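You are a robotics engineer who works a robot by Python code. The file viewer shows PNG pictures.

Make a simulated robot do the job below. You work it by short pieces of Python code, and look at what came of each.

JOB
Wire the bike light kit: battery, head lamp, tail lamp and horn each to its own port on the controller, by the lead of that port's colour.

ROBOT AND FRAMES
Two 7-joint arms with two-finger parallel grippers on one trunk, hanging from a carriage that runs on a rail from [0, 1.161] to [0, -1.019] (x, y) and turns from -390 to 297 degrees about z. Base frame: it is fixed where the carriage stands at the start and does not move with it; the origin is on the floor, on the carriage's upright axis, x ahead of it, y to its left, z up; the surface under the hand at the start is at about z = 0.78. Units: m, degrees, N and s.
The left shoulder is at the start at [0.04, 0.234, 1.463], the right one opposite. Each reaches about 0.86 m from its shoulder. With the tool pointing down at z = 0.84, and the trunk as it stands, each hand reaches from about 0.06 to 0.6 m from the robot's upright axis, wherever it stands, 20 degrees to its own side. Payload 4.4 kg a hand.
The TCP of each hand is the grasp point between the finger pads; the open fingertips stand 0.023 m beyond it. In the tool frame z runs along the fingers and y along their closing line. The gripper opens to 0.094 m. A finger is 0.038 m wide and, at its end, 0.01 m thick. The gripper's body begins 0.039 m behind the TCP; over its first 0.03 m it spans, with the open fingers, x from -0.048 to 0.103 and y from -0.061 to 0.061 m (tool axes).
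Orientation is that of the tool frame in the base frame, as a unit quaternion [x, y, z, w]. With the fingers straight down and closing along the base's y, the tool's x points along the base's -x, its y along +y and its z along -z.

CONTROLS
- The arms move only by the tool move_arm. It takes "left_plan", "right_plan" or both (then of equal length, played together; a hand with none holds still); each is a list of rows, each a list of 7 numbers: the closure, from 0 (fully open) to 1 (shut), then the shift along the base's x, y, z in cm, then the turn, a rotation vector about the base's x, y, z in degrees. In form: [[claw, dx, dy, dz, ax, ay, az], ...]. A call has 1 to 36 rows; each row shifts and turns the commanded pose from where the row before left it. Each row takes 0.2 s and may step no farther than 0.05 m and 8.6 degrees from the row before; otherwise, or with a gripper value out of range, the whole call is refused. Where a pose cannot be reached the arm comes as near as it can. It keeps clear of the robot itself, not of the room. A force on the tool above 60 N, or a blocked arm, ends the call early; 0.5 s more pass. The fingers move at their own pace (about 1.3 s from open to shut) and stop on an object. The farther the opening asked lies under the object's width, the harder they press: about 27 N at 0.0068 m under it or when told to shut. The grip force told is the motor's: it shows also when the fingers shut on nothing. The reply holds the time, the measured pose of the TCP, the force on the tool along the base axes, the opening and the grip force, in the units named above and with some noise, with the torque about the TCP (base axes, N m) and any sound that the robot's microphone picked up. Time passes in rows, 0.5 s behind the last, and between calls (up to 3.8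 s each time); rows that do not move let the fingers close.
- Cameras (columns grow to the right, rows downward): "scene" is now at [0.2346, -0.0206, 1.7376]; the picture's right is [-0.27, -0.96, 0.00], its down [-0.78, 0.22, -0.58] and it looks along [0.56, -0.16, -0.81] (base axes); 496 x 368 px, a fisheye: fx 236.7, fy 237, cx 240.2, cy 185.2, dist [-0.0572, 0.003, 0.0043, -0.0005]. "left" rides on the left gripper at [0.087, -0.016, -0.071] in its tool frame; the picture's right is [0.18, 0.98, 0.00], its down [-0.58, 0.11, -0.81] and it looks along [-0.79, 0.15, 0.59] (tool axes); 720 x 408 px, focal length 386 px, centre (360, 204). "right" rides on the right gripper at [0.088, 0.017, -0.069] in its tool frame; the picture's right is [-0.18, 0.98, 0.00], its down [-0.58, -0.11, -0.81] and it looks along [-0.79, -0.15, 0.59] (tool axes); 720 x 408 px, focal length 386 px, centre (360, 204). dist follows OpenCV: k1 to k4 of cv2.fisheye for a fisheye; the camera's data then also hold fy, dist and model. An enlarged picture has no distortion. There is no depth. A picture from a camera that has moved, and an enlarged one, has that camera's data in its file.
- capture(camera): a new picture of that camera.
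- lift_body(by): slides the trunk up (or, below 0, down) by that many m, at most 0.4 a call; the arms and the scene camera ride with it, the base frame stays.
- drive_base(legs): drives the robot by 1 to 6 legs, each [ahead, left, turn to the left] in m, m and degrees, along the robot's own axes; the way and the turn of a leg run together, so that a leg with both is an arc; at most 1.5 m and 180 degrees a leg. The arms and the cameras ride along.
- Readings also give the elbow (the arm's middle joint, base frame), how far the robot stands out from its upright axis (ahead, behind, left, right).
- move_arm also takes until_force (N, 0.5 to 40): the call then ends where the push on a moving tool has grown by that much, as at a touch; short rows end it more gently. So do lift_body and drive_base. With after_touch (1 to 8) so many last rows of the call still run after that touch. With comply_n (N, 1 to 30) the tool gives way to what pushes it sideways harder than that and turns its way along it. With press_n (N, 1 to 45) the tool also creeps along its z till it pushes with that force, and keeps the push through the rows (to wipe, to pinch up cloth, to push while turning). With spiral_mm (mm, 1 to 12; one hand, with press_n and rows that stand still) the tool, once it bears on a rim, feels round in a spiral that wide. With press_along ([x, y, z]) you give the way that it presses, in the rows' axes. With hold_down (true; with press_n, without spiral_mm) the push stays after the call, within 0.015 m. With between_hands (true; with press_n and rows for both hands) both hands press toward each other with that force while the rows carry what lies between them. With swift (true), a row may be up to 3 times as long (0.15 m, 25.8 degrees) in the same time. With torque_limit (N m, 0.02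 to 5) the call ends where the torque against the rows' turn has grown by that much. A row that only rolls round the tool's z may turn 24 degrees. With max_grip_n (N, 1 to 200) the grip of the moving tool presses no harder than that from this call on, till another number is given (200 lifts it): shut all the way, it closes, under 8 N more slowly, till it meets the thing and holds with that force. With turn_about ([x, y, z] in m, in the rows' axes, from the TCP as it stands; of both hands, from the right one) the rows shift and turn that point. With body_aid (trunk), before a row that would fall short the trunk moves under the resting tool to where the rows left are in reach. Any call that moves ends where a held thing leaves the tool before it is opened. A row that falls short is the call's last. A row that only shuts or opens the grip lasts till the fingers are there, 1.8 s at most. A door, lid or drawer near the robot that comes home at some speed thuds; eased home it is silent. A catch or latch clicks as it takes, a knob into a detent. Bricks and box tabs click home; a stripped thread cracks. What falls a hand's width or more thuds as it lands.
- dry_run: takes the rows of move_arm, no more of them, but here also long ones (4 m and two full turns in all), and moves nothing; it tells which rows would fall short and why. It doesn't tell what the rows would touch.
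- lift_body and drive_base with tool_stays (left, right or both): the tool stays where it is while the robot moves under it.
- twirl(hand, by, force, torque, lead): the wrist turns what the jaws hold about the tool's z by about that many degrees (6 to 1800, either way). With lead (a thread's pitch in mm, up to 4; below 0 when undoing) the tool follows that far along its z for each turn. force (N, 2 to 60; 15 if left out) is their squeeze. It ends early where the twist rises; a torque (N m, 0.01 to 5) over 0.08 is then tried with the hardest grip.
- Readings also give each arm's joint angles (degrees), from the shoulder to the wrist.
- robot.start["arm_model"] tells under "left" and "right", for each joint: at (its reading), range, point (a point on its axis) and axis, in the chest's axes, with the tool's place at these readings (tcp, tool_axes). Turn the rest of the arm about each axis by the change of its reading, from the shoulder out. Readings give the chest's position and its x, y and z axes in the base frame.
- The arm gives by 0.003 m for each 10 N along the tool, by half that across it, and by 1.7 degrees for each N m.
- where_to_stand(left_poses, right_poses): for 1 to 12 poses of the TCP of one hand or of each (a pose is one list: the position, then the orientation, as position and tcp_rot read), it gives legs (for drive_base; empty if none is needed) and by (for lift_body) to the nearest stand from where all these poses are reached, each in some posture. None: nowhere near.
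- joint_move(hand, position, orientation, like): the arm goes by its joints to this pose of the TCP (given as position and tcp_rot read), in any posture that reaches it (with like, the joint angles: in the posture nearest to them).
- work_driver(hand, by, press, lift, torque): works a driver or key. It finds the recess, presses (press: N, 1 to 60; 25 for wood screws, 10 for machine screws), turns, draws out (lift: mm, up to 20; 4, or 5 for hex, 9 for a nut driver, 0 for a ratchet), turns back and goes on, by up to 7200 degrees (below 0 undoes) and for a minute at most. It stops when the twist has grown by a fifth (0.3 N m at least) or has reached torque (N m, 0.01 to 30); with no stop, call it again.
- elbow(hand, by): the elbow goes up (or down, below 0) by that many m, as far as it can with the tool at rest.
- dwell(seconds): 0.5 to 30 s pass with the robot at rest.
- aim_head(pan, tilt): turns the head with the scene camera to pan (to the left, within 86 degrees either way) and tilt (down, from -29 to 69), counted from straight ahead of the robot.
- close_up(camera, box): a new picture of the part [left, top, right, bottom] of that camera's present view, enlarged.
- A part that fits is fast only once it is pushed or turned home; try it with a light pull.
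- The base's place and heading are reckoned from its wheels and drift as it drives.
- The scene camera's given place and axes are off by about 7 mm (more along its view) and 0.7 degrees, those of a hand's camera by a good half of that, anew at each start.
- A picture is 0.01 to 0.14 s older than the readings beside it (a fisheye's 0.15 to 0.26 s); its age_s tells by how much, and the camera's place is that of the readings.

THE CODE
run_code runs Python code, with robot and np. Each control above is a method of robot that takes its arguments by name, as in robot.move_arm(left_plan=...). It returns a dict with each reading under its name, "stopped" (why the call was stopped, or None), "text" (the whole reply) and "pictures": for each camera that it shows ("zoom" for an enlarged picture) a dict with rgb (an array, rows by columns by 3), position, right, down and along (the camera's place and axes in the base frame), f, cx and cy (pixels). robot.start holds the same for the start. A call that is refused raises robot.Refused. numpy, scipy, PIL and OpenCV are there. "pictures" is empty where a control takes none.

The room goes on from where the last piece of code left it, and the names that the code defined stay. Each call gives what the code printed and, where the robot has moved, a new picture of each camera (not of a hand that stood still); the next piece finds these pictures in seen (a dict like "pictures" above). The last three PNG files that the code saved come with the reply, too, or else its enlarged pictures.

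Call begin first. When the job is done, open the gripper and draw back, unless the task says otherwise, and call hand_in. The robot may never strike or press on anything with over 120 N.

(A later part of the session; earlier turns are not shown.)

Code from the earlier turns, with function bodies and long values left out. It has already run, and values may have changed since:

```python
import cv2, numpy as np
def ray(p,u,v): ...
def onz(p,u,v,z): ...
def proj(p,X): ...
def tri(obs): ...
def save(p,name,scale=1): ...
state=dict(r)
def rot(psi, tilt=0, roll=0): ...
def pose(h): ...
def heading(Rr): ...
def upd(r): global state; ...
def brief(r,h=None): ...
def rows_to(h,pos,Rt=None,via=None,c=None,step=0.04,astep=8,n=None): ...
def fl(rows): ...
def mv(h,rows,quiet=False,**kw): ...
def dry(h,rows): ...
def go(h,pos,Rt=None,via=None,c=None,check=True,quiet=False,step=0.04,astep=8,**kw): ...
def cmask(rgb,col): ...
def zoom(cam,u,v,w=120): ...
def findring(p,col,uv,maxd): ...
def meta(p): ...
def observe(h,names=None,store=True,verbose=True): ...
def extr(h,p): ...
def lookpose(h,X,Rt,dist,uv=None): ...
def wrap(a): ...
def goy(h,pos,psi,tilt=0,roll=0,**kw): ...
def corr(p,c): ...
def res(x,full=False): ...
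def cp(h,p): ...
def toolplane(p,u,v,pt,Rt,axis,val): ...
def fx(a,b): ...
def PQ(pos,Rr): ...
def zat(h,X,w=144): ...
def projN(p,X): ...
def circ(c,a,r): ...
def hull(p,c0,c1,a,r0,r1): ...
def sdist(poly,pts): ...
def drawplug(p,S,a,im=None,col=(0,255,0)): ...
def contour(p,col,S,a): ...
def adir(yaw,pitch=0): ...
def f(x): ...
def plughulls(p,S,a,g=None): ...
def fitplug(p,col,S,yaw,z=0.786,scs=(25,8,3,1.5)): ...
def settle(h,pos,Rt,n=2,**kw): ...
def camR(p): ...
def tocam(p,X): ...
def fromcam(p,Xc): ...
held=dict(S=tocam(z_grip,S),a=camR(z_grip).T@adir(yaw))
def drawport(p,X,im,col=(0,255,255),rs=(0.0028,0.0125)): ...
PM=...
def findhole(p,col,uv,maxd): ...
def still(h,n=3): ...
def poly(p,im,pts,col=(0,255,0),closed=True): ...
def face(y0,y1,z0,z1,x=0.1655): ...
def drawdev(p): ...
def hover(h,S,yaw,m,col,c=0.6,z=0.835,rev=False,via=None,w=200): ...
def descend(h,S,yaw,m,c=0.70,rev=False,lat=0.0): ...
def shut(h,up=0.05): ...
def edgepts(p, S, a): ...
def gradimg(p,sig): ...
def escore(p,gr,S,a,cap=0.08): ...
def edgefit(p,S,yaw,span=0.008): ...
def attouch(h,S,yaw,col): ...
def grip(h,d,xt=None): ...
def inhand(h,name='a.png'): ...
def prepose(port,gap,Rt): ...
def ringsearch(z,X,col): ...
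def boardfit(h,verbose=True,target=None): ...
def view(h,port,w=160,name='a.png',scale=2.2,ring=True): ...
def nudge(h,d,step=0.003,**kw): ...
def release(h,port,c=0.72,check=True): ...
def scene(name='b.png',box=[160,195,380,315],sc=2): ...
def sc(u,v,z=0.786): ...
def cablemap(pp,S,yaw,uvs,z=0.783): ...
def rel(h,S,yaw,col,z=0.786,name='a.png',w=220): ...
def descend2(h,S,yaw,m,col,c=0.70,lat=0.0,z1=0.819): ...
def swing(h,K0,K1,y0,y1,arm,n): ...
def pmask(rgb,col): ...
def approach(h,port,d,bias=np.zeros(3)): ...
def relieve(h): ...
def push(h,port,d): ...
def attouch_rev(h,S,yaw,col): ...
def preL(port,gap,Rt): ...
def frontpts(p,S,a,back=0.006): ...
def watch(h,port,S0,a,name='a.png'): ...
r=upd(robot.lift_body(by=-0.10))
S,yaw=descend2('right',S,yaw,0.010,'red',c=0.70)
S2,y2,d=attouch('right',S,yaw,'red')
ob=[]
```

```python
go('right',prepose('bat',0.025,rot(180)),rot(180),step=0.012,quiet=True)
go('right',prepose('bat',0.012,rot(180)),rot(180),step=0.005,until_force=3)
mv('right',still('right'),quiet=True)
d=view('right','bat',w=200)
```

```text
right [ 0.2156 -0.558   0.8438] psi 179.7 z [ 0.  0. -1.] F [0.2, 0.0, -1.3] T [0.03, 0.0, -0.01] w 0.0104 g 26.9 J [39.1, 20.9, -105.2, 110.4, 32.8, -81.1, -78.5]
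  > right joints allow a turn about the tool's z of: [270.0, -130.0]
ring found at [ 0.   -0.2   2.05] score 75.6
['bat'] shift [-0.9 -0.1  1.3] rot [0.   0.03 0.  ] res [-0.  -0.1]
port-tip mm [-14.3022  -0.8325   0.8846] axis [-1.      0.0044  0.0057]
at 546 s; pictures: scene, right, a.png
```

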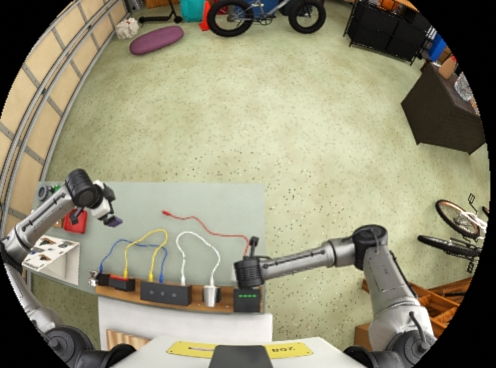

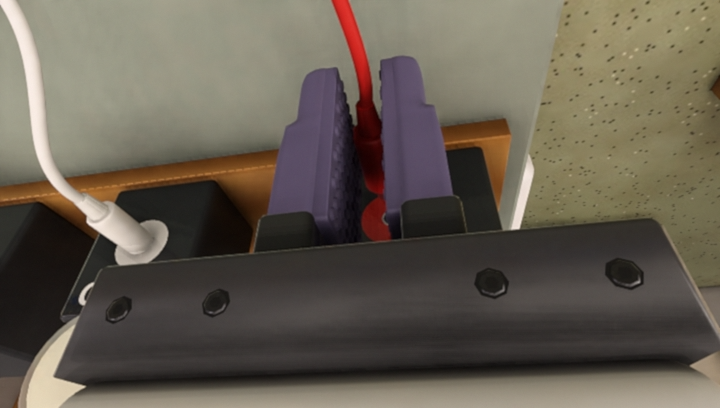

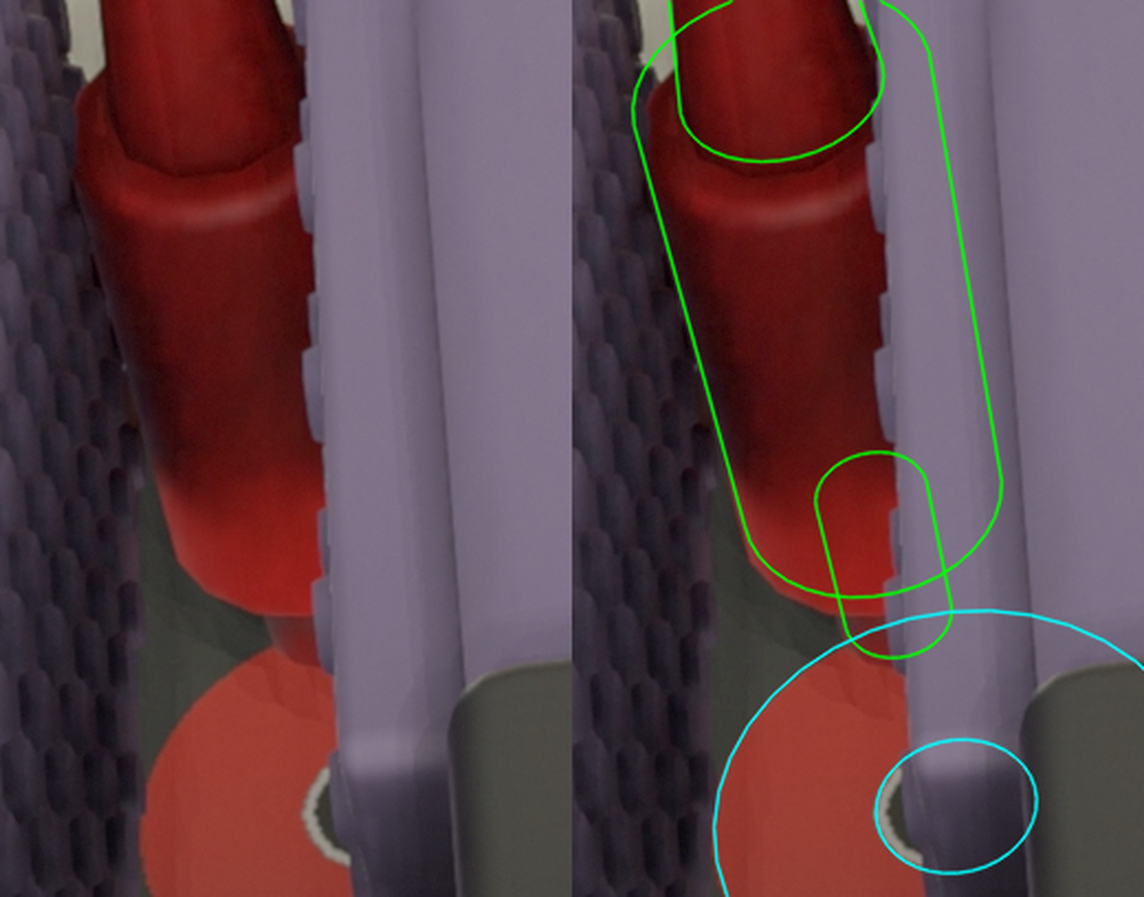

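```python
held['S']=held['S']+held['a']*0.0012; held['xt']-=0.0012
d=approach('right','bat',d+[0.0012,0,0],bias=np.array([0,0.0001,-0.0007]))
```

```text
ring found at [0.   0.45 1.2 ] score 46.4
['bat'] shift [-0.5  0.5  0.8] rot [ 0.01  0.02 -0.01] res [ 0. -0.]
port-tip mm [-4.1151 -0.7252  0.3578] axis [-1.      0.0042  0.0076]
ring found at [0.   0.35 1.2 ] score 46.3
['bat'] shift [-0.5  0.4  0.7] rot [ 0.01  0.02 -0.01] res [ 0. -0.]
port-tip mm [-4.1319 -0.7319  0.3664] axis [-1.      0.0043  0.0075]
ring found at [ 0.   -0.65 -0.3 ] score 47.7
['bat'] shift [ 0.1 -0.6 -0.2] rot [-0.01 -0.    0.01] res [-0.  0.]
port-tip mm [-3.4563  0.3102  0.9395] axis [-1.      0.0032  0.0077]
right [ 0.2009 -0.5599  0.8454] psi 179.7 z [-0.002  0.002 -1.   ] F [-0.3, 0.4, 0.7] T [0.03, 0.05, 0.0] w 0.0104 g 26.8 J [38.1, 20.9, -106.0, 111.7, 31.4, -82.0, -77.1]
  > right joints allow a turn about the tool's z of: [270.0, -130.0]
ring found at [0.  0.2 1.3] score 38.3
['bat'] shift [-0.6  0.3  0.8] rot [ 0.    0.02 -0.  ] res [ 0. -0.]
port-tip mm [ 1.2281 -0.1724  0.4536] axis [-1.      0.004   0.0054]
at 553 s; pictures: scene, right, b.png, a.png
```

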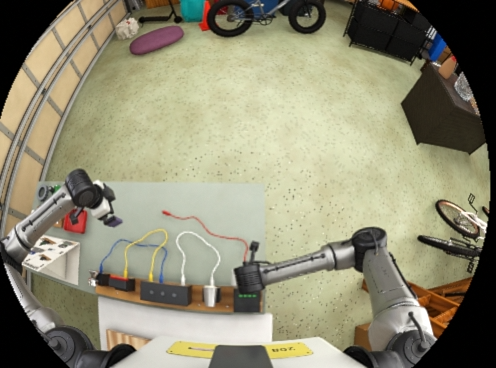

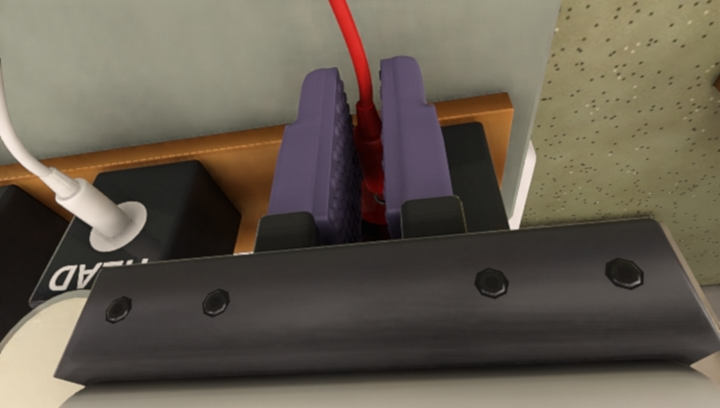

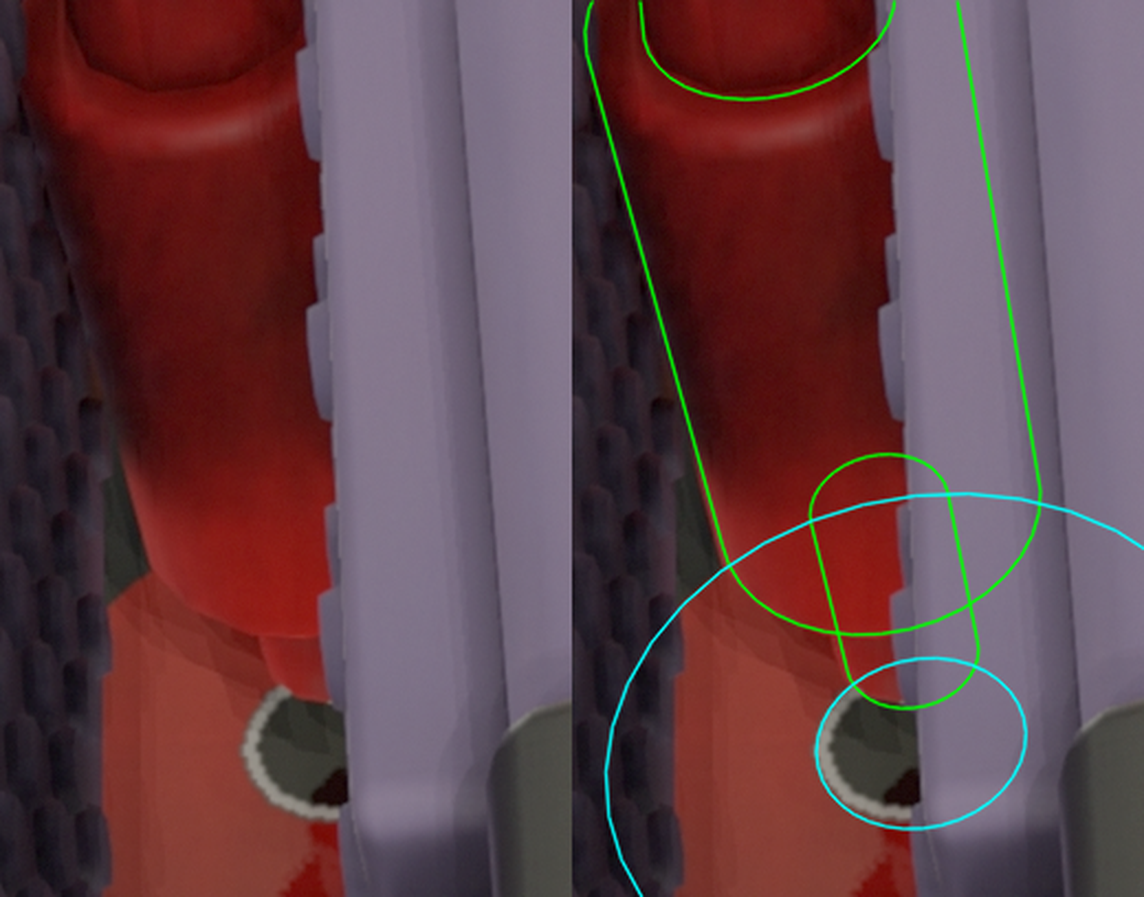

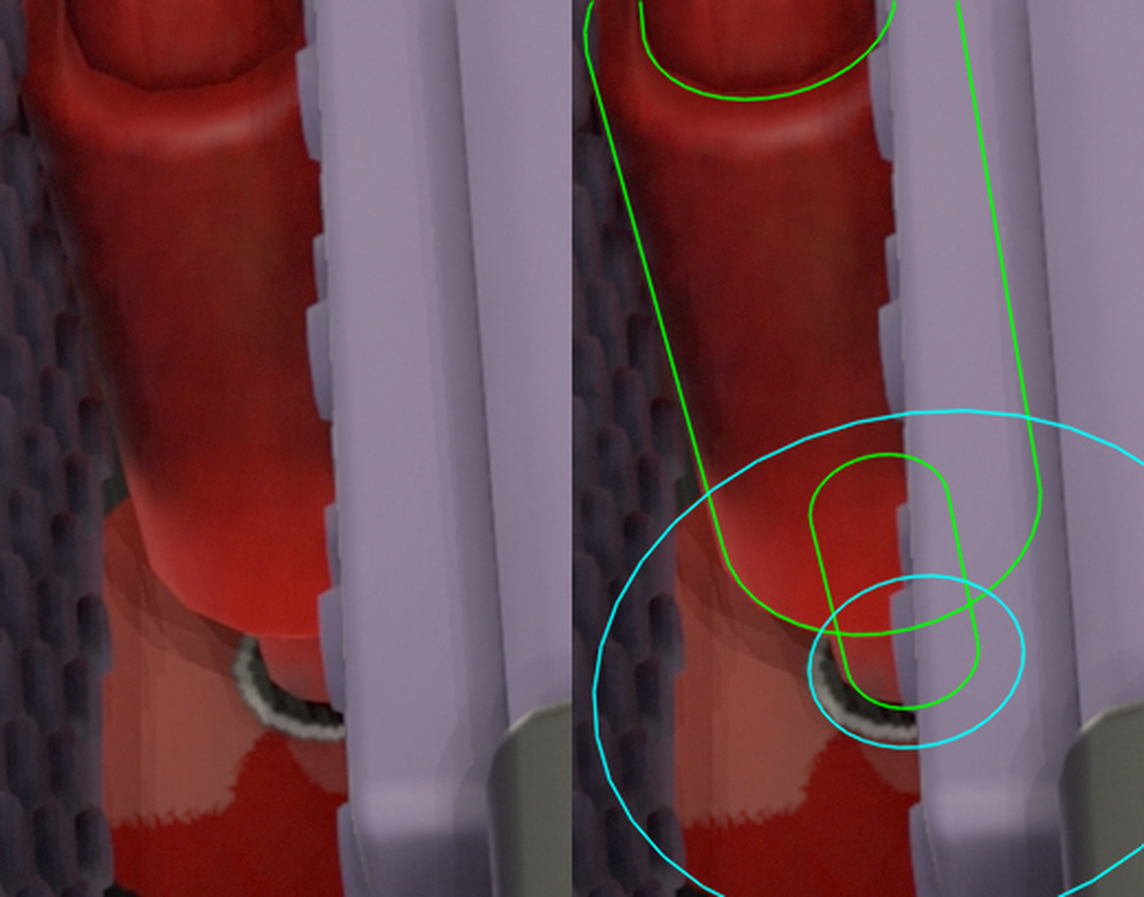

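```python
relieve('right')
r,d=push('right','bat',d)
```

```text
right [ 0.1996 -0.5584  0.8441] psi 179.8 z [ 0.004  0.004 -1.   ] F [3.0, 0.4, 0.0] T [0.01, -0.03, 0.03] w 0.0104 g 26.9 J [37.9, 20.9, -106.2, 111.9, 30.9, -82.2, -76.8]
  > right joints allow a turn about the tool's z of: [270.0, -130.0]
right [ 0.1914 -0.5589  0.8461] psi 179.7 z [ 0.016   0.002  -0.9999] F [15.3, -0.5, 0.2] T [0.0, -0.17, 0.02] w 0.0104 g 27.2 J [37.0, 20.8, -106.8, 112.8, 29.1, -83.1, -75.4]
  > right joints allow a turn about the tool's z of: [270.0, -130.0]
  > heard: snap
ring found at [ 0.   -4.    3.95] score 15.0
['bat'] shift [-2.  -3.6  2. ] rot [-0.04  0.05  0.05] res [-0.2 -0.1]
port-tip mm [ 9.0297 -4.0964  2.2139] axis [-0.9999  0.0077 -0.0119]
at 561 s; pictures: scene, right, a.png
```

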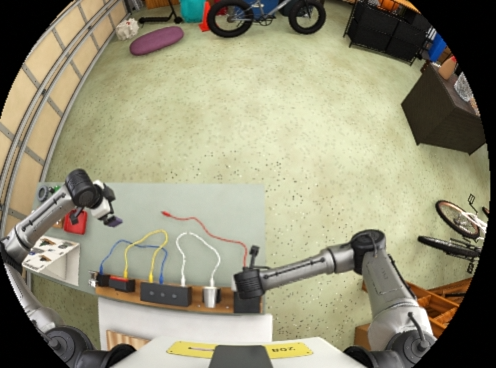

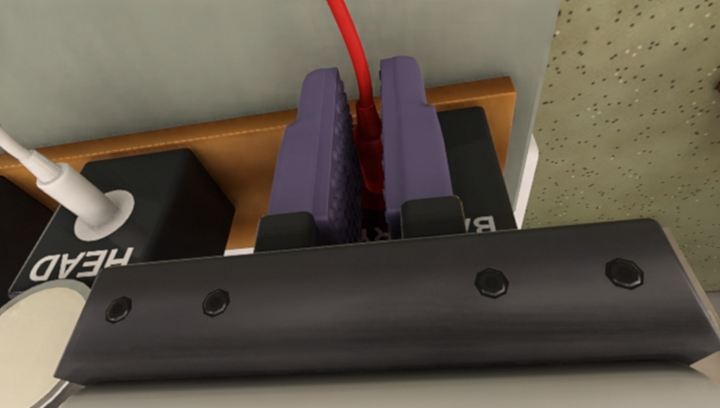

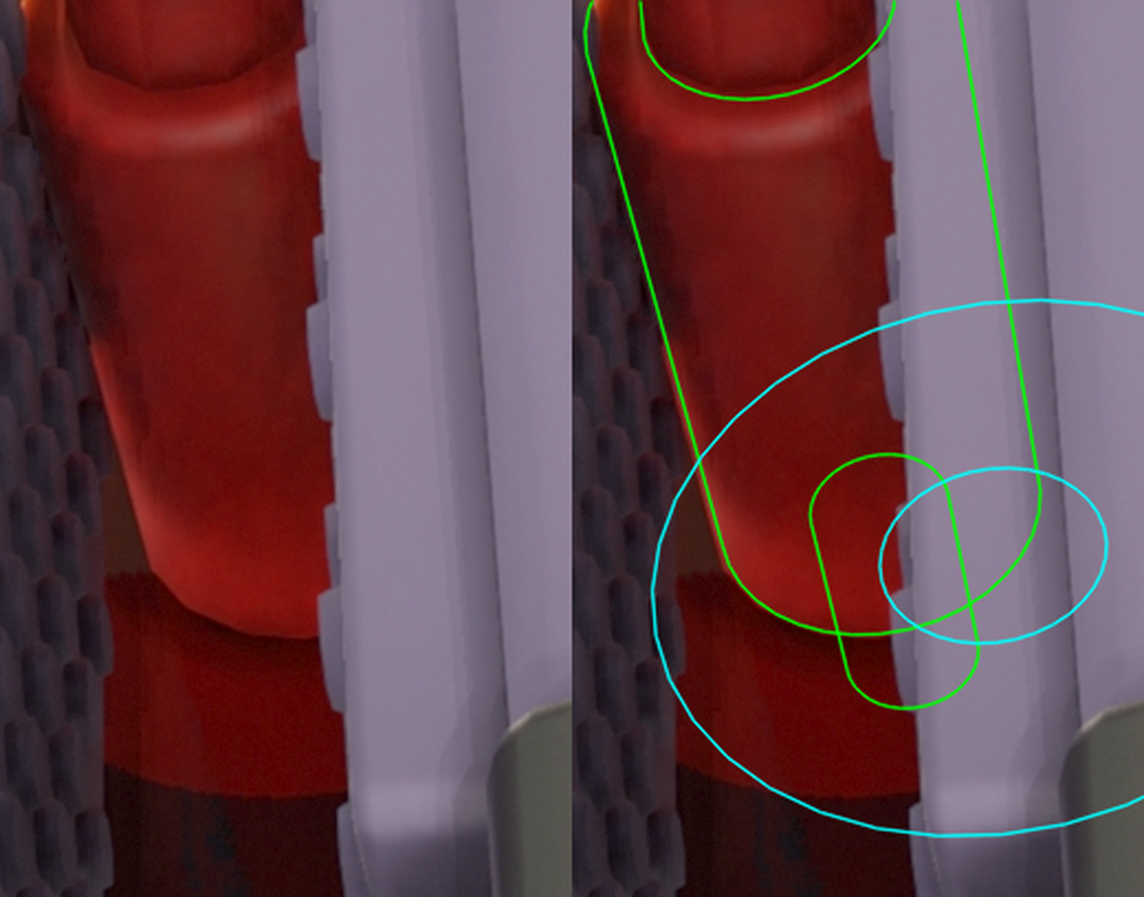

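```python
if release('right','bat',check=False):
    goy('right',[0.28,-0.64,0.94],135,15,c=0.2,quiet=True)
    save(zat('right',PM['bat']+[0.012,0,0],w=160)['rgb'][::-1,::-1],'a.png')
    goy('right',[0.34,-0.80,1.02],120,0,c=0.0,quiet=True)
    goy('left',[0.42,-0.20,1.10],-60,0,quiet=True); print(state['left_elbow'])
    r=upd(robot.drive_base(legs=[[0,0.32,0]])); print(state['robot x, y, heading'],r['stopped'],state['left_elbow'])
    upd(robot.dwell(seconds=1))
    scene(box=[120,175,360,315])
```

```text
[0.1915, -0.5588, 0.8459] [9.9, 0.1, 1.1] []
[0.1916, -0.5588, 0.8457] [3.1, -0.4, 1.4] []
[0.1925, -0.5595, 0.8439] [-0.2, 2.2, 1.8] []
[0.1925, -0.5594, 0.8439] [-3.3, 0.5, 0.9] []
right [ 0.1923 -0.5603  0.844 ] psi 179.5 z [-0.    -0.006 -1.   ] F [0.1, -0.2, 0.0] T [0.03, -0.02, 0.01] w 0.0266 g 0.0 J [37.5, 20.8, -106.5, 112.3, 30.6, -82.9, -76.1]
  > right joints allow a turn about the tool's z of: [270.0, -130.0]
right [ 0.2042 -0.5596  0.8925] psi 179.5 z [-0.002 -0.006 -1.   ] F [0.9, -0.2, 0.3] T [0.03, 0.02, -0.02] w 0.0266 g 0.1 J [40.9, 21.4, -104.0, 119.0, 34.8, -88.5, -75.1]
  > right joints allow a turn about the tool's z of: [270.0, -140.0]
[0.1874, 0.0316, 1.2621]
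[0.0012, -0.2125, 0.3] None [0.1856, 0.3511, 1.2645]
at 579 s; pictures: scene, right, left, a.png, b.png
```

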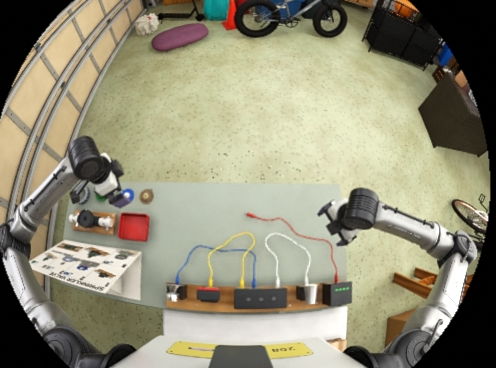

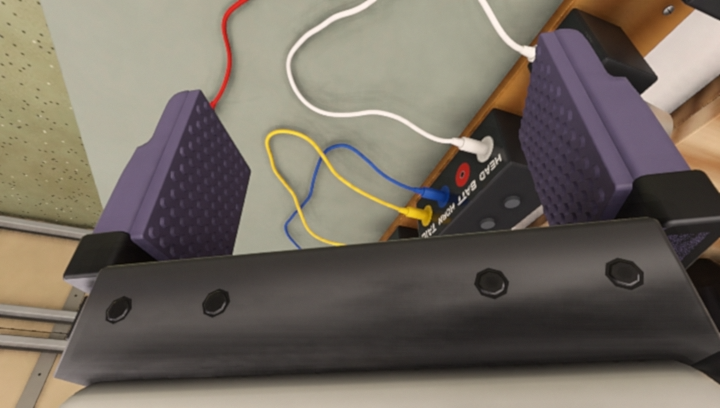

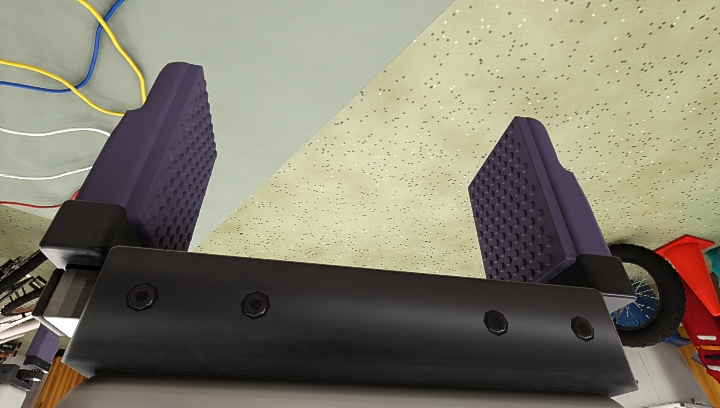

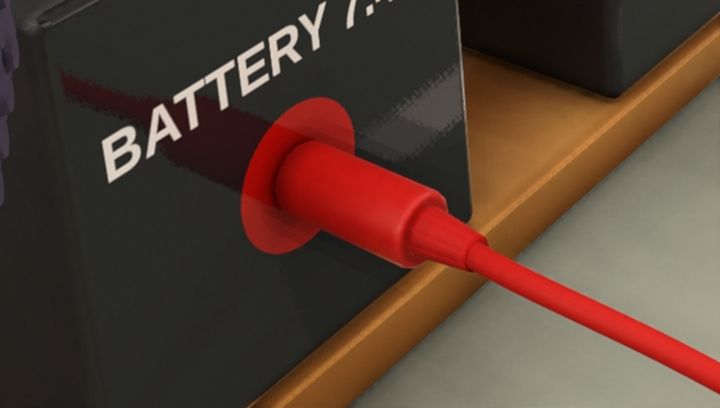

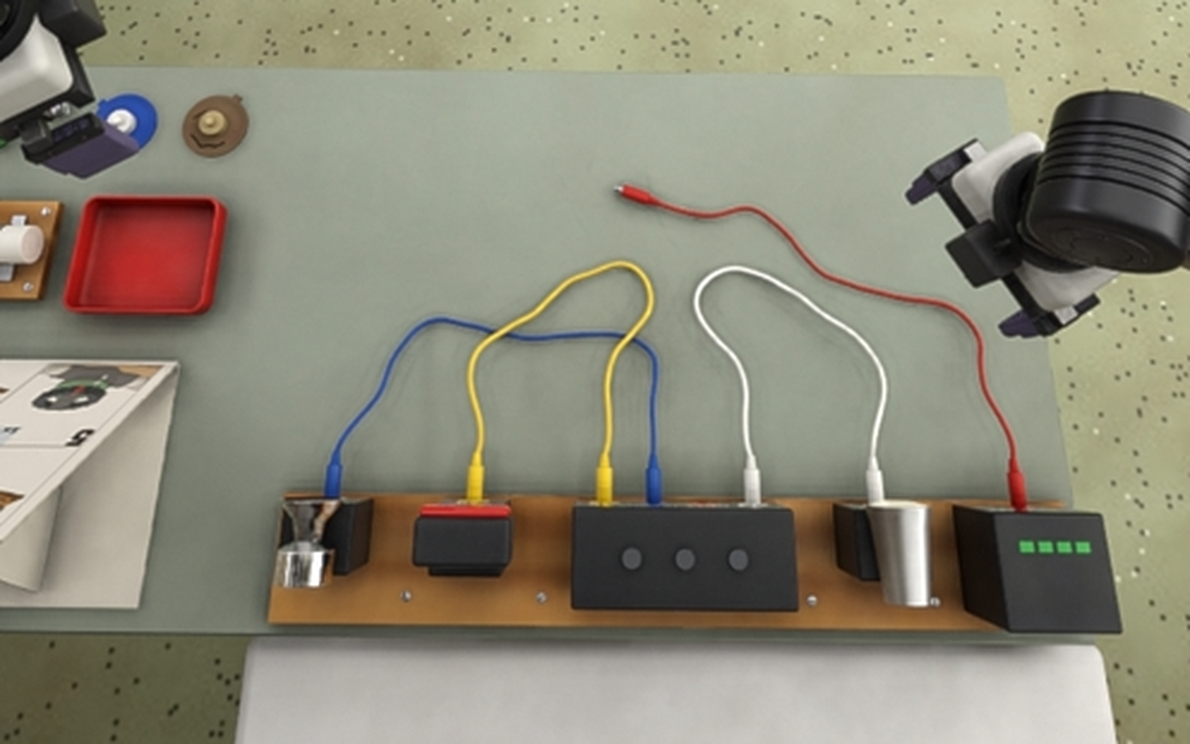

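```python
a,b=sc(624,190),sc(649,199); S=a; yaw=np.degrees(np.arctan2(*(a-b)[[1,0]]))%360; print(S,yaw)
goy('right',[0.41,-0.31,0.93],yaw,0,c=0.6,quiet=True)
S,yaw=hover('right',S,yaw,0.020,'red',c=0.6,z=0.84,w=260)
S,yaw=descend2('right',S,yaw,0.010,'red',c=0.70)
S2,y2,d=attouch('right',S,yaw,'red')
```

```text
[ 0.4327 -0.2414  0.786 ] 69.69134837576452
right [ 0.4187 -0.2768  0.8413] psi 70.1 z [ 0.0034 -0.0049 -1.    ] F [-0.4, -0.5, 0.7] T [0.0, 0.02, -0.01] w 0.0377 g 0.0 J [36.1, 20.4, -75.1, 86.7, 40.2, -80.8, -6.3]
  > right joints allow a turn about the tool's z of: [220.0, -190.0]
plug [ 0.4323 -0.2393  0.786 ] 70.52667858979464
shoulder in tool x -30.2, lateral -2.2, below 16.9, yaw off 0.3
right [ 0.4258 -0.2654  0.8026] psi 70.5 z [ 0.0021  0.0039 -1.    ] F [0.2, -0.4, 0.3] T [-0.01, 0.05, 0.03] w 0.0278 g 0.2 J [35.0, 16.5, -75.8, 77.6, 39.3, -75.2, -9.6]
STOPPED stopped in row 7 (right hand): the force on the tool changed by as much as was asked; the commanded pose now lies on the row's line, as far along as the tool got
  > right joints allow a turn about the tool's z of: [220.0, -180.0]
  > stopped in row 7 (right hand): the force on the tool changed by as much as was asked; the commanded pose now lies on the row's line, as far along as the tool got
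z 0.7864519461160457 shoulder in tool x -27.8, lateral 0.3, yaw off 0.0
at 586 s; pictures: scene, right, b.png, a.png
```

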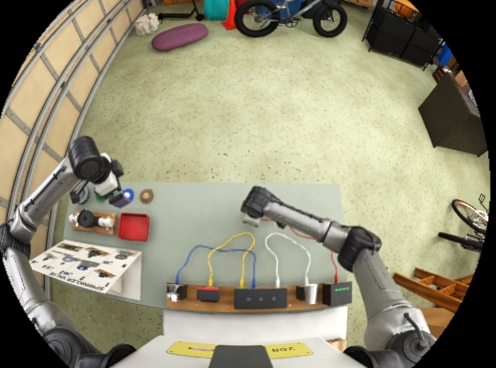

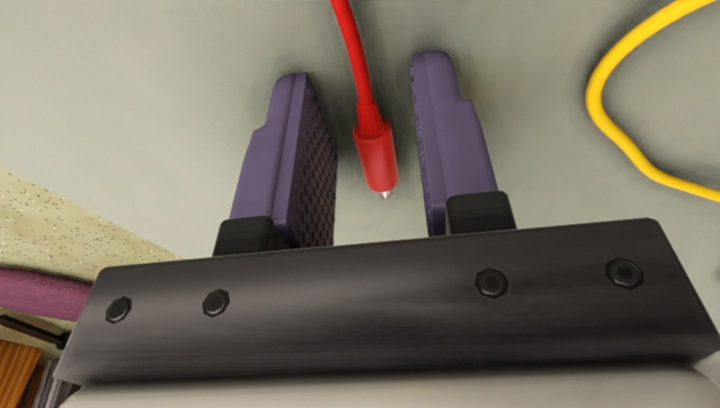

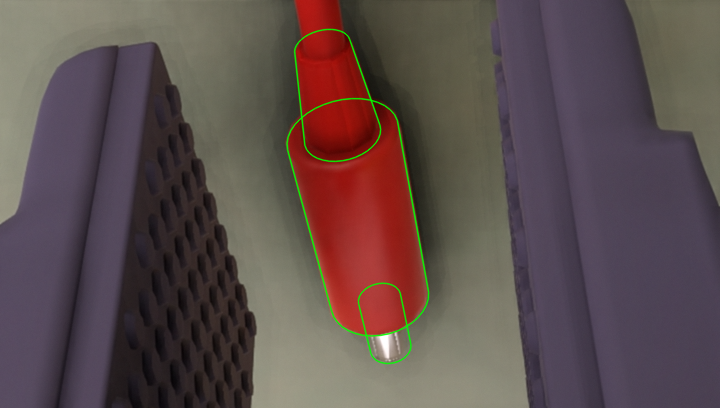

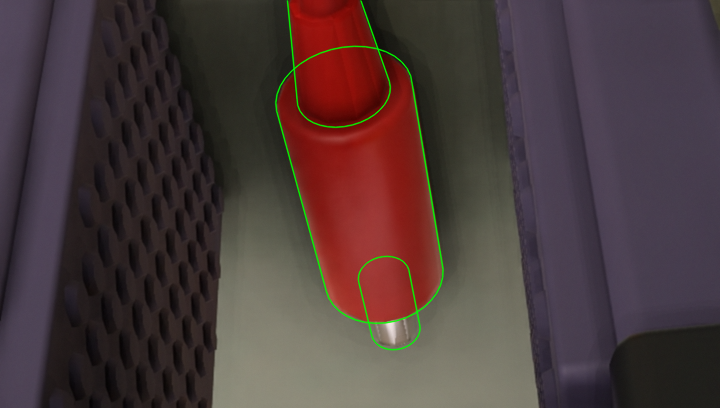

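```python
grip('right',d)
mv('right',[[1,-0.1,-0.1,1.0,0,0,0]]*7,quiet=True)
goy('right',[0.34,-0.29,0.895],130,step=0.015,astep=5,quiet=True)
goy('right',prepose('cR',0.045,rot(180))+[0,0.055,0.04],180,step=0.015,astep=5,quiet=True); mv('right',still('right'),quiet=True)
z=zat('right',PM['cR'],144); b=findhole(z,'red',proj(z,PM['cR']),200); print(b)
if b:
    o,dd=ray(z,b[0],b[1]); print(o+dd*(PM['cR'][2]-o[2])/dd[2],PM['cR'])
go('right',prepose('cR',0.03,rot(180))+[0,0,0.03],rot(180),step=0.012,quiet=True)
go('right',prepose('cR',0.013,rot(180)),rot(180),step=0.005,until_force=3)
mv('right',still('right'),quiet=True)
d=view('right','cR',w=200)
```

```text
right [ 0.4258 -0.2658  0.803 ] psi 70.5 z [ 0.0021  0.0039 -1.    ] F [-0.4, 1.5, -0.3] T [0.0, 0.02, 0.0] w 0.0105 g 26.6 J [35.0, 16.6, -75.7, 77.7, 39.3, -75.2, -9.5]
  > right joints allow a turn about the tool's z of: [220.0, -180.0]
(np.float64(367.11298141664423), np.float64(216.6850255857797), np.float64(11.279030471312204))
[ 0.1638 -0.3046  0.8281] [ 0.1657 -0.304   0.8281]
right [ 0.2157 -0.3043  0.8462] psi -179.8 z [-0.004  0.002 -1.   ] F [0.4, 0.3, 0.4] T [-0.01, 0.0, 0.0] w 0.0106 g 27.2 J [42.8, 30.0, -109.9, 116.1, 32.1, -76.1, -78.5]
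  > right joints allow a turn about the tool's z of: [320.0, -120.0]
ring found at [ 0.   -0.05  1.45] score 76.6
['cR'] shift [-0.6  0.   0.9] rot [0.   0.02 0.  ] res [-0.  -0.1]
port-tip mm [-12.6558  -0.2679   0.4789] axis [-0.9999 -0.0033  0.0097]
at 600 s; pictures: scene, right, a.png
```

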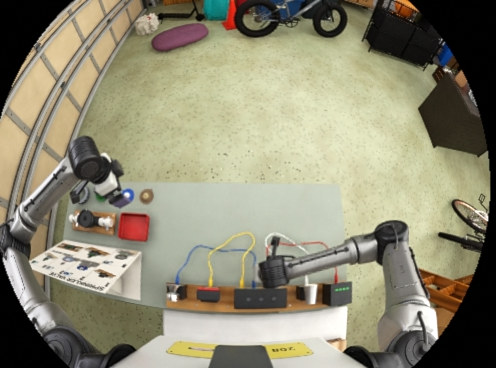

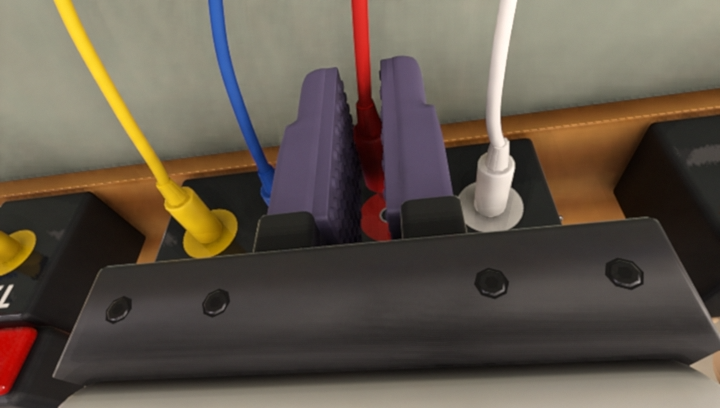

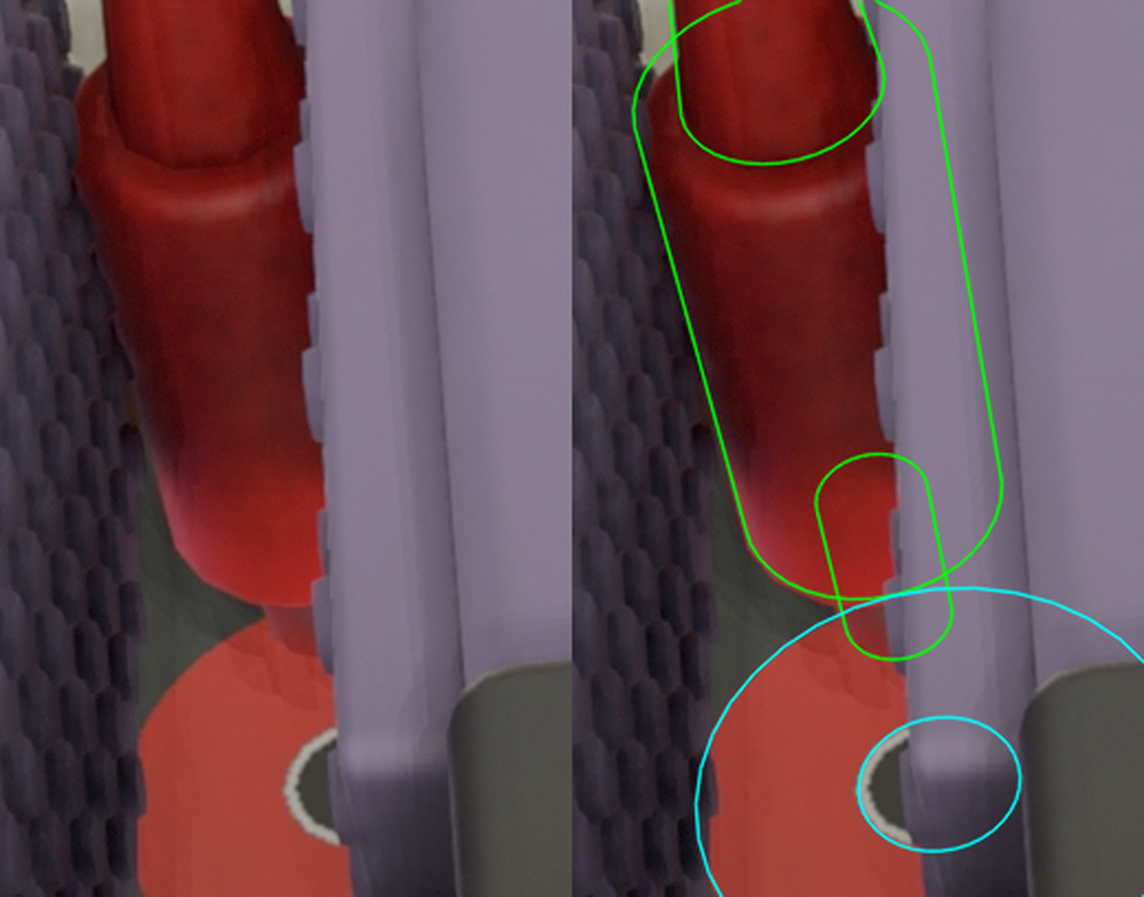

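```python
d=approach('right','cR',d,bias=np.array([0,0.0001,-0.0008]))
```

```text
ring found at [ 0.  -1.   1.7] score 49.2
['cR'] shift [-0.8 -0.9  1. ] rot [-0.01  0.03  0.01] res [-0.  -0.1]
port-tip mm [-5.2882 -0.1607  0.1372] axis [-1.     -0.0031  0.0093]
ring found at [ 0.  -0.4  2.4] score 53.2
['cR'] shift [-1.1 -0.3  1.5] rot [-0.    0.04  0.01] res [-0.  -0.1]
port-tip mm [-5.4738 -0.1712  1.0335] axis [-0.9999 -0.0042  0.0091]
right [ 0.1998 -0.3038  0.8464] psi -179.8 z [-0.004  0.002 -1.   ] F [0.0, -0.1, 0.3] T [0.0, -0.02, 0.02] w 0.0106 g 26.5 J [41.5, 30.0, -110.6, 117.3, 30.3, -77.1, -77.1]
  > right joints allow a turn about the tool's z of: [310.0, -130.0]
ring found at [ 0.   -1.15  1.95] score 35.0
['cR'] shift [-1.  -1.   1.1] rot [-0.01  0.03  0.02] res [-0.1 -0.1]
port-tip mm [ 1.9359 -0.2388  0.6858] axis [-0.9999 -0.0045  0.0121]
at 607 s; pictures: scene, right, b.png, a.png
```

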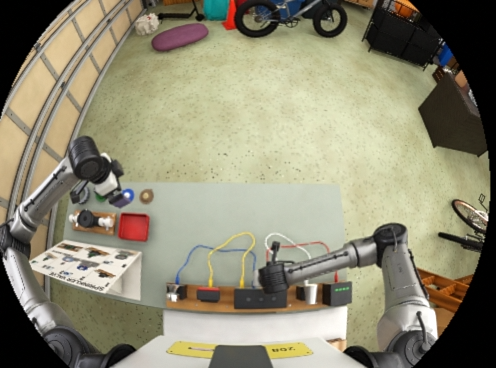

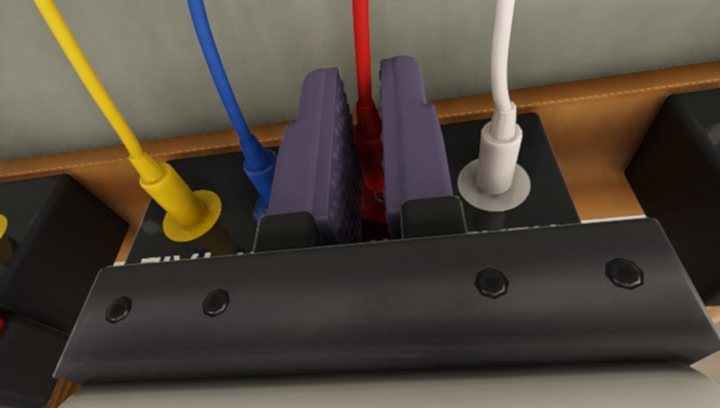

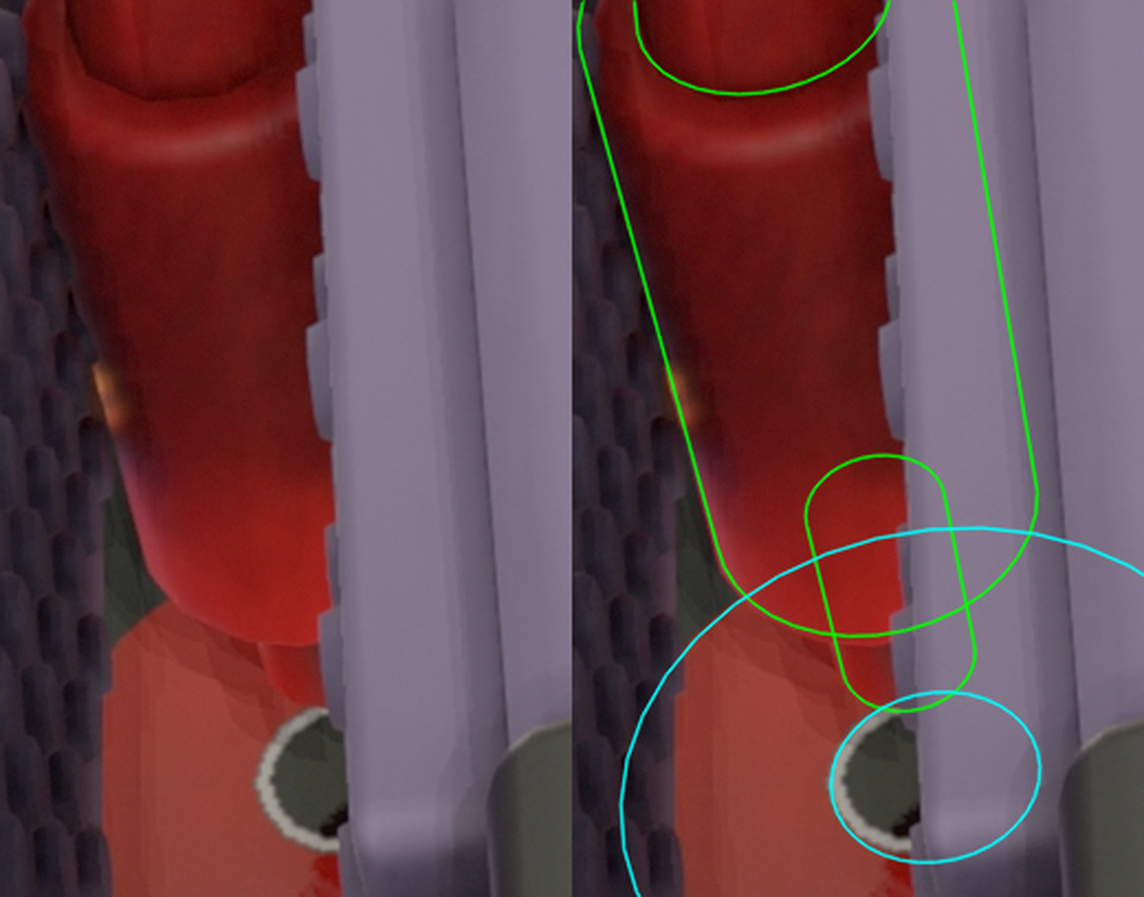

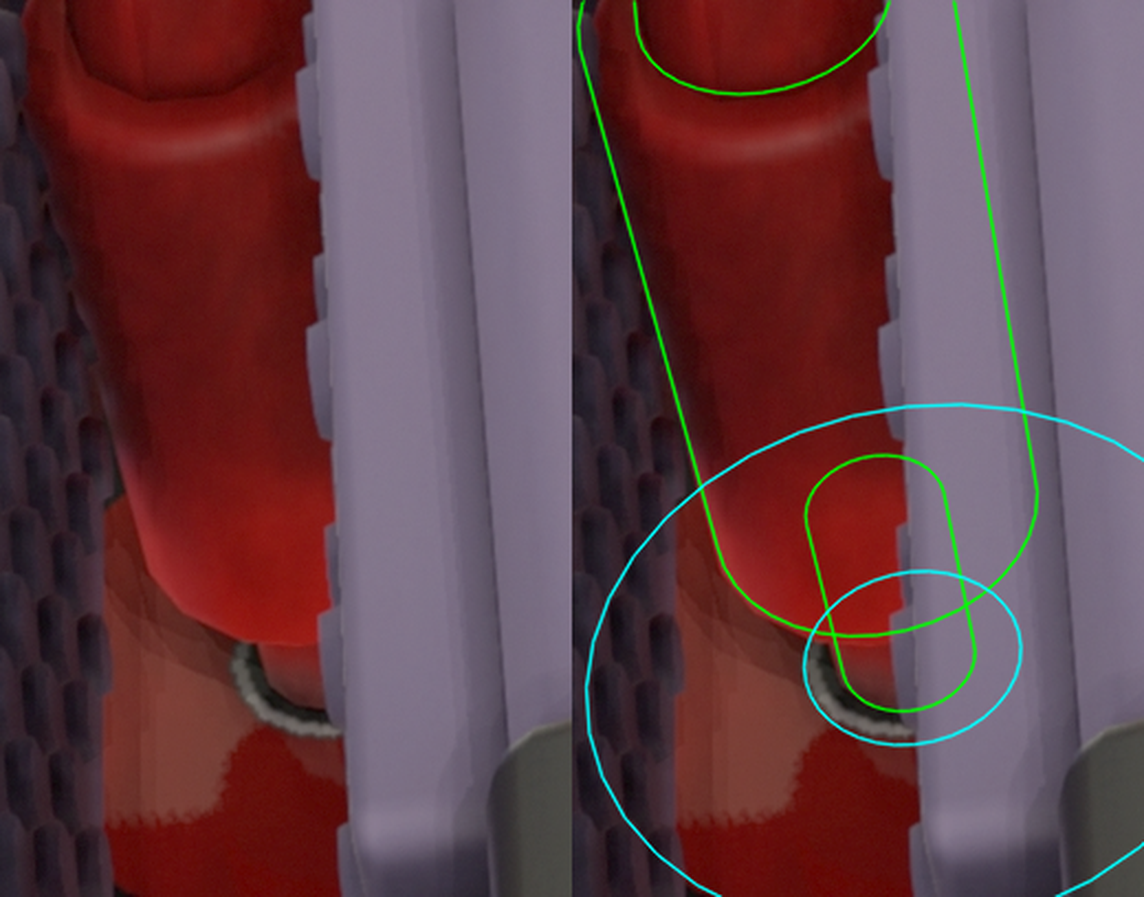

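```python
r,d=push('right','cR',d)
if 'snap' in r['text']:
    release('right','cR',c=0.76,check=False)
```

```text
right [ 0.2002 -0.3042  0.8464] psi -180.0 z [-0.002 -0.006 -1.   ] F [2.7, 0.4, 2.9] T [-0.03, 0.01, -0.03] w 0.0106 g 27.0 J [41.3, 29.8, -110.7, 117.4, 30.1, -77.7, -76.7]
  > right joints allow a turn about the tool's z of: [310.0, -130.0]
right [ 0.2    -0.3044  0.8465] psi 179.9 z [-0.    -0.002 -1.   ] F [3.2, 1.7, 0.3] T [0.04, -0.05, -0.07] w 0.0106 g 27.5 J [41.3, 29.9, -110.7, 117.5, 29.8, -77.7, -76.5]
  > right joints allow a turn about the tool's z of: [310.0, -130.0]
right [ 0.192  -0.3043  0.8471] psi 179.8 z [ 0.016  -0.004  -0.9999] F [15.7, 0.7, -2.7] T [0.03, -0.27, -0.01] w 0.0106 g 27.4 J [40.3, 29.8, -111.3, 118.4, 27.7, -78.8, -75.2]
  > right joints allow a turn about the tool's z of: [310.0, -130.0]
  > heard: snap
ring found at [ 0.   -0.05  2.55] score 18.2
['cR'] shift [-1.2  0.1  1.4] rot [0.   0.03 0.  ] res [-0.  -0.1]
port-tip mm [ 9.3824 -0.3503  0.536 ] axis [-0.9999  0.0018 -0.0133]
[0.1921, -0.3043, 0.8469] [9.8, 1.0, -1.6] []
[0.1922, -0.3043, 0.8467] [4.1, 2.4, -0.6] []
[0.1921, -0.3042, 0.8461] [-0.3, 1.9, -0.4] []
[0.1922, -0.3041, 0.846] [-3.0, -0.2, 0.4] []
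right [ 0.1922 -0.3042  0.846 ] psi -179.9 z [-0.006 -0.004 -1.   ] F [0.1, -0.1, 1.2] T [0.0, -0.02, -0.03] w 0.0222 g 0.2 J [40.8, 29.8, -111.0, 117.8, 29.5, -78.1, -76.2]
  > right joints allow a turn about the tool's z of: [310.0, -130.0]
right [ 0.2044 -0.3042  0.8937] psi -180.0 z [-0.006 -0.004 -1.   ] F [-0.5, -0.7, -0.1] T [0.0, 0.02, -0.04] w 0.0222 g 0.0 J [44.7, 31.2, -108.7, 125.0, 33.9, -83.3, -75.5]
  > right joints allow a turn about the tool's z of: [320.0, -130.0]
at 625 s; pictures: scene, right, a.png
```

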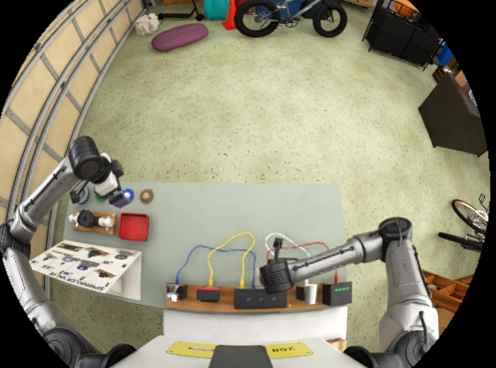

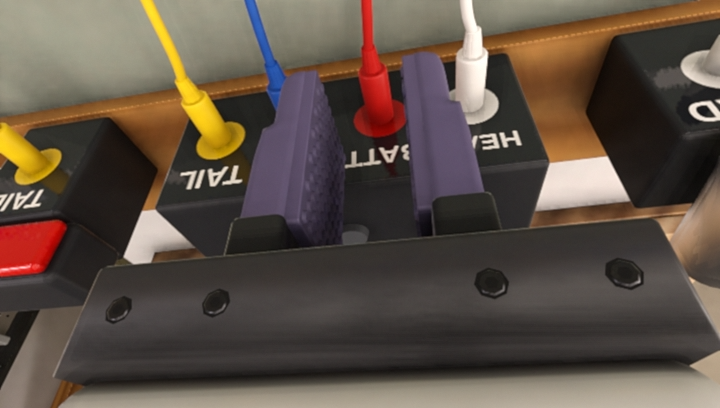

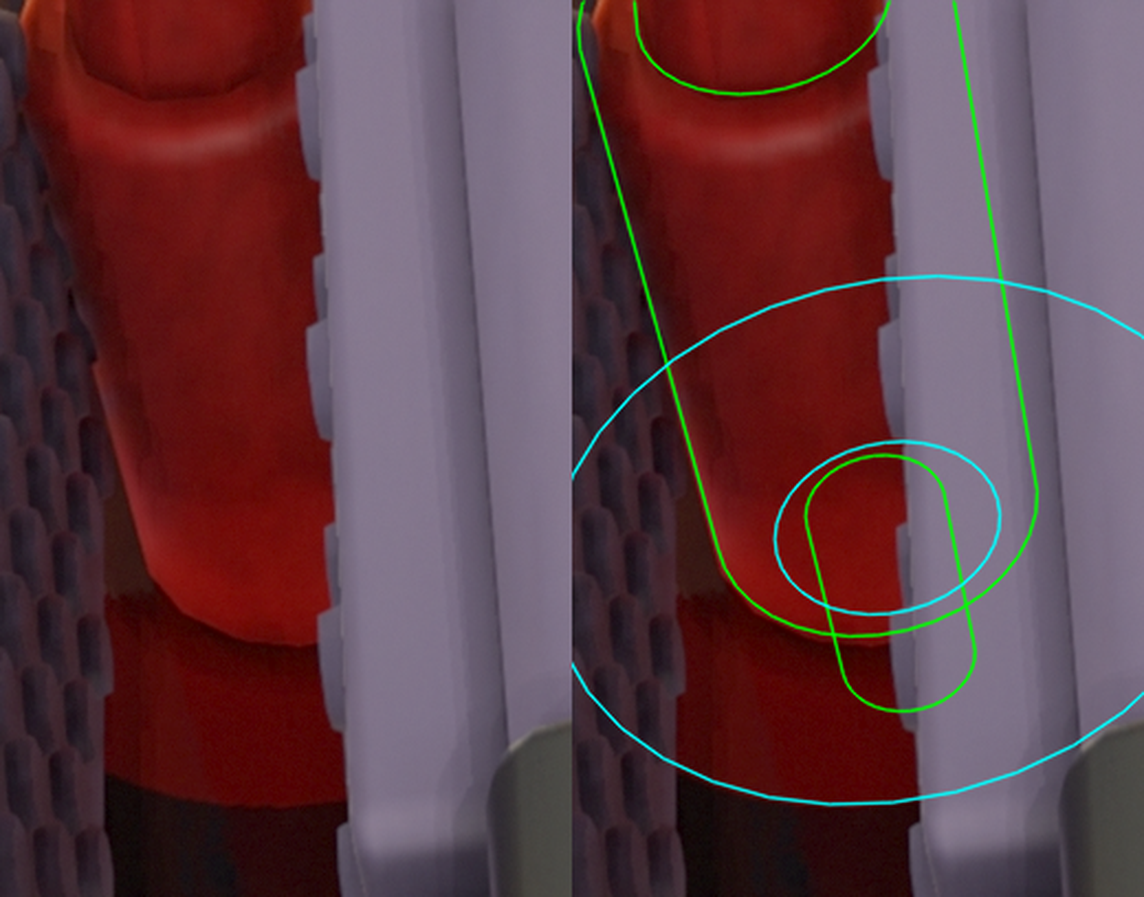

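```python
goy('right',[0.26,-0.33,0.96],160,0,c=0.0,quiet=True)
tiles={}
for grp,X in [(['cY','cB','cR','cW'],[0.175,-0.284,0.828]),(['tail','horn'],[0.175,-0.075,0.828]),(['head','bat'],[0.175,-0.51,0.828])]:
    pos=lookpose('right',X,rot(125,15),0.30)
    goy('right',pos,125,15,c=0.0,quiet=True); mv('right',still('right'),quiet=True)
    for n in grp:
        z=zat('right',PM[n]+[0.01,0,0],w=120); u,v=proj(z,PM[n]+[0.01,0,0])
        u=int(np.clip(u,170,550)); im=(255*(z['rgb'][40:368,u-170:u+170][::-1,::-1]/255.)**0.8).astype(np.uint8).copy()
        cv2.putText(im,n,(5,22),0,0.7,(0,255,0),2); tiles[n]=im
save(np.vstack([np.hstack([tiles[n] for n in row]) for row in (['cW','cR','cB','cY'],['head','bat','horn','tail'])]),'a.png')
goy('right',[0.35,-0.62,1.08],120,0,c=0.0)
upd(robot.dwell(seconds=3))
s=robot.close_up(camera='scene',box=[30,165,370,330])['pictures']['zoom']; save(s['rgb'][100:400],'c.png',2.4)
scene(box=[150,200,360,315])
```

```text
right [ 0.3494 -0.6204  1.0814] psi 120.0 z [-0.0032  0.0065 -1.    ] F [0.4, -0.1, 0.2] T [-0.01, 0.05, 0.03] w 0.0939 g 0.1 J [51.3, 83.2, -71.9, 126.0, 74.6, -76.3, -76.1]
  > right joints allow a turn about the tool's z of: [240.0, -90.0]
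at 639 s; pictures: scene, right, a.png, c.png, b.png
```

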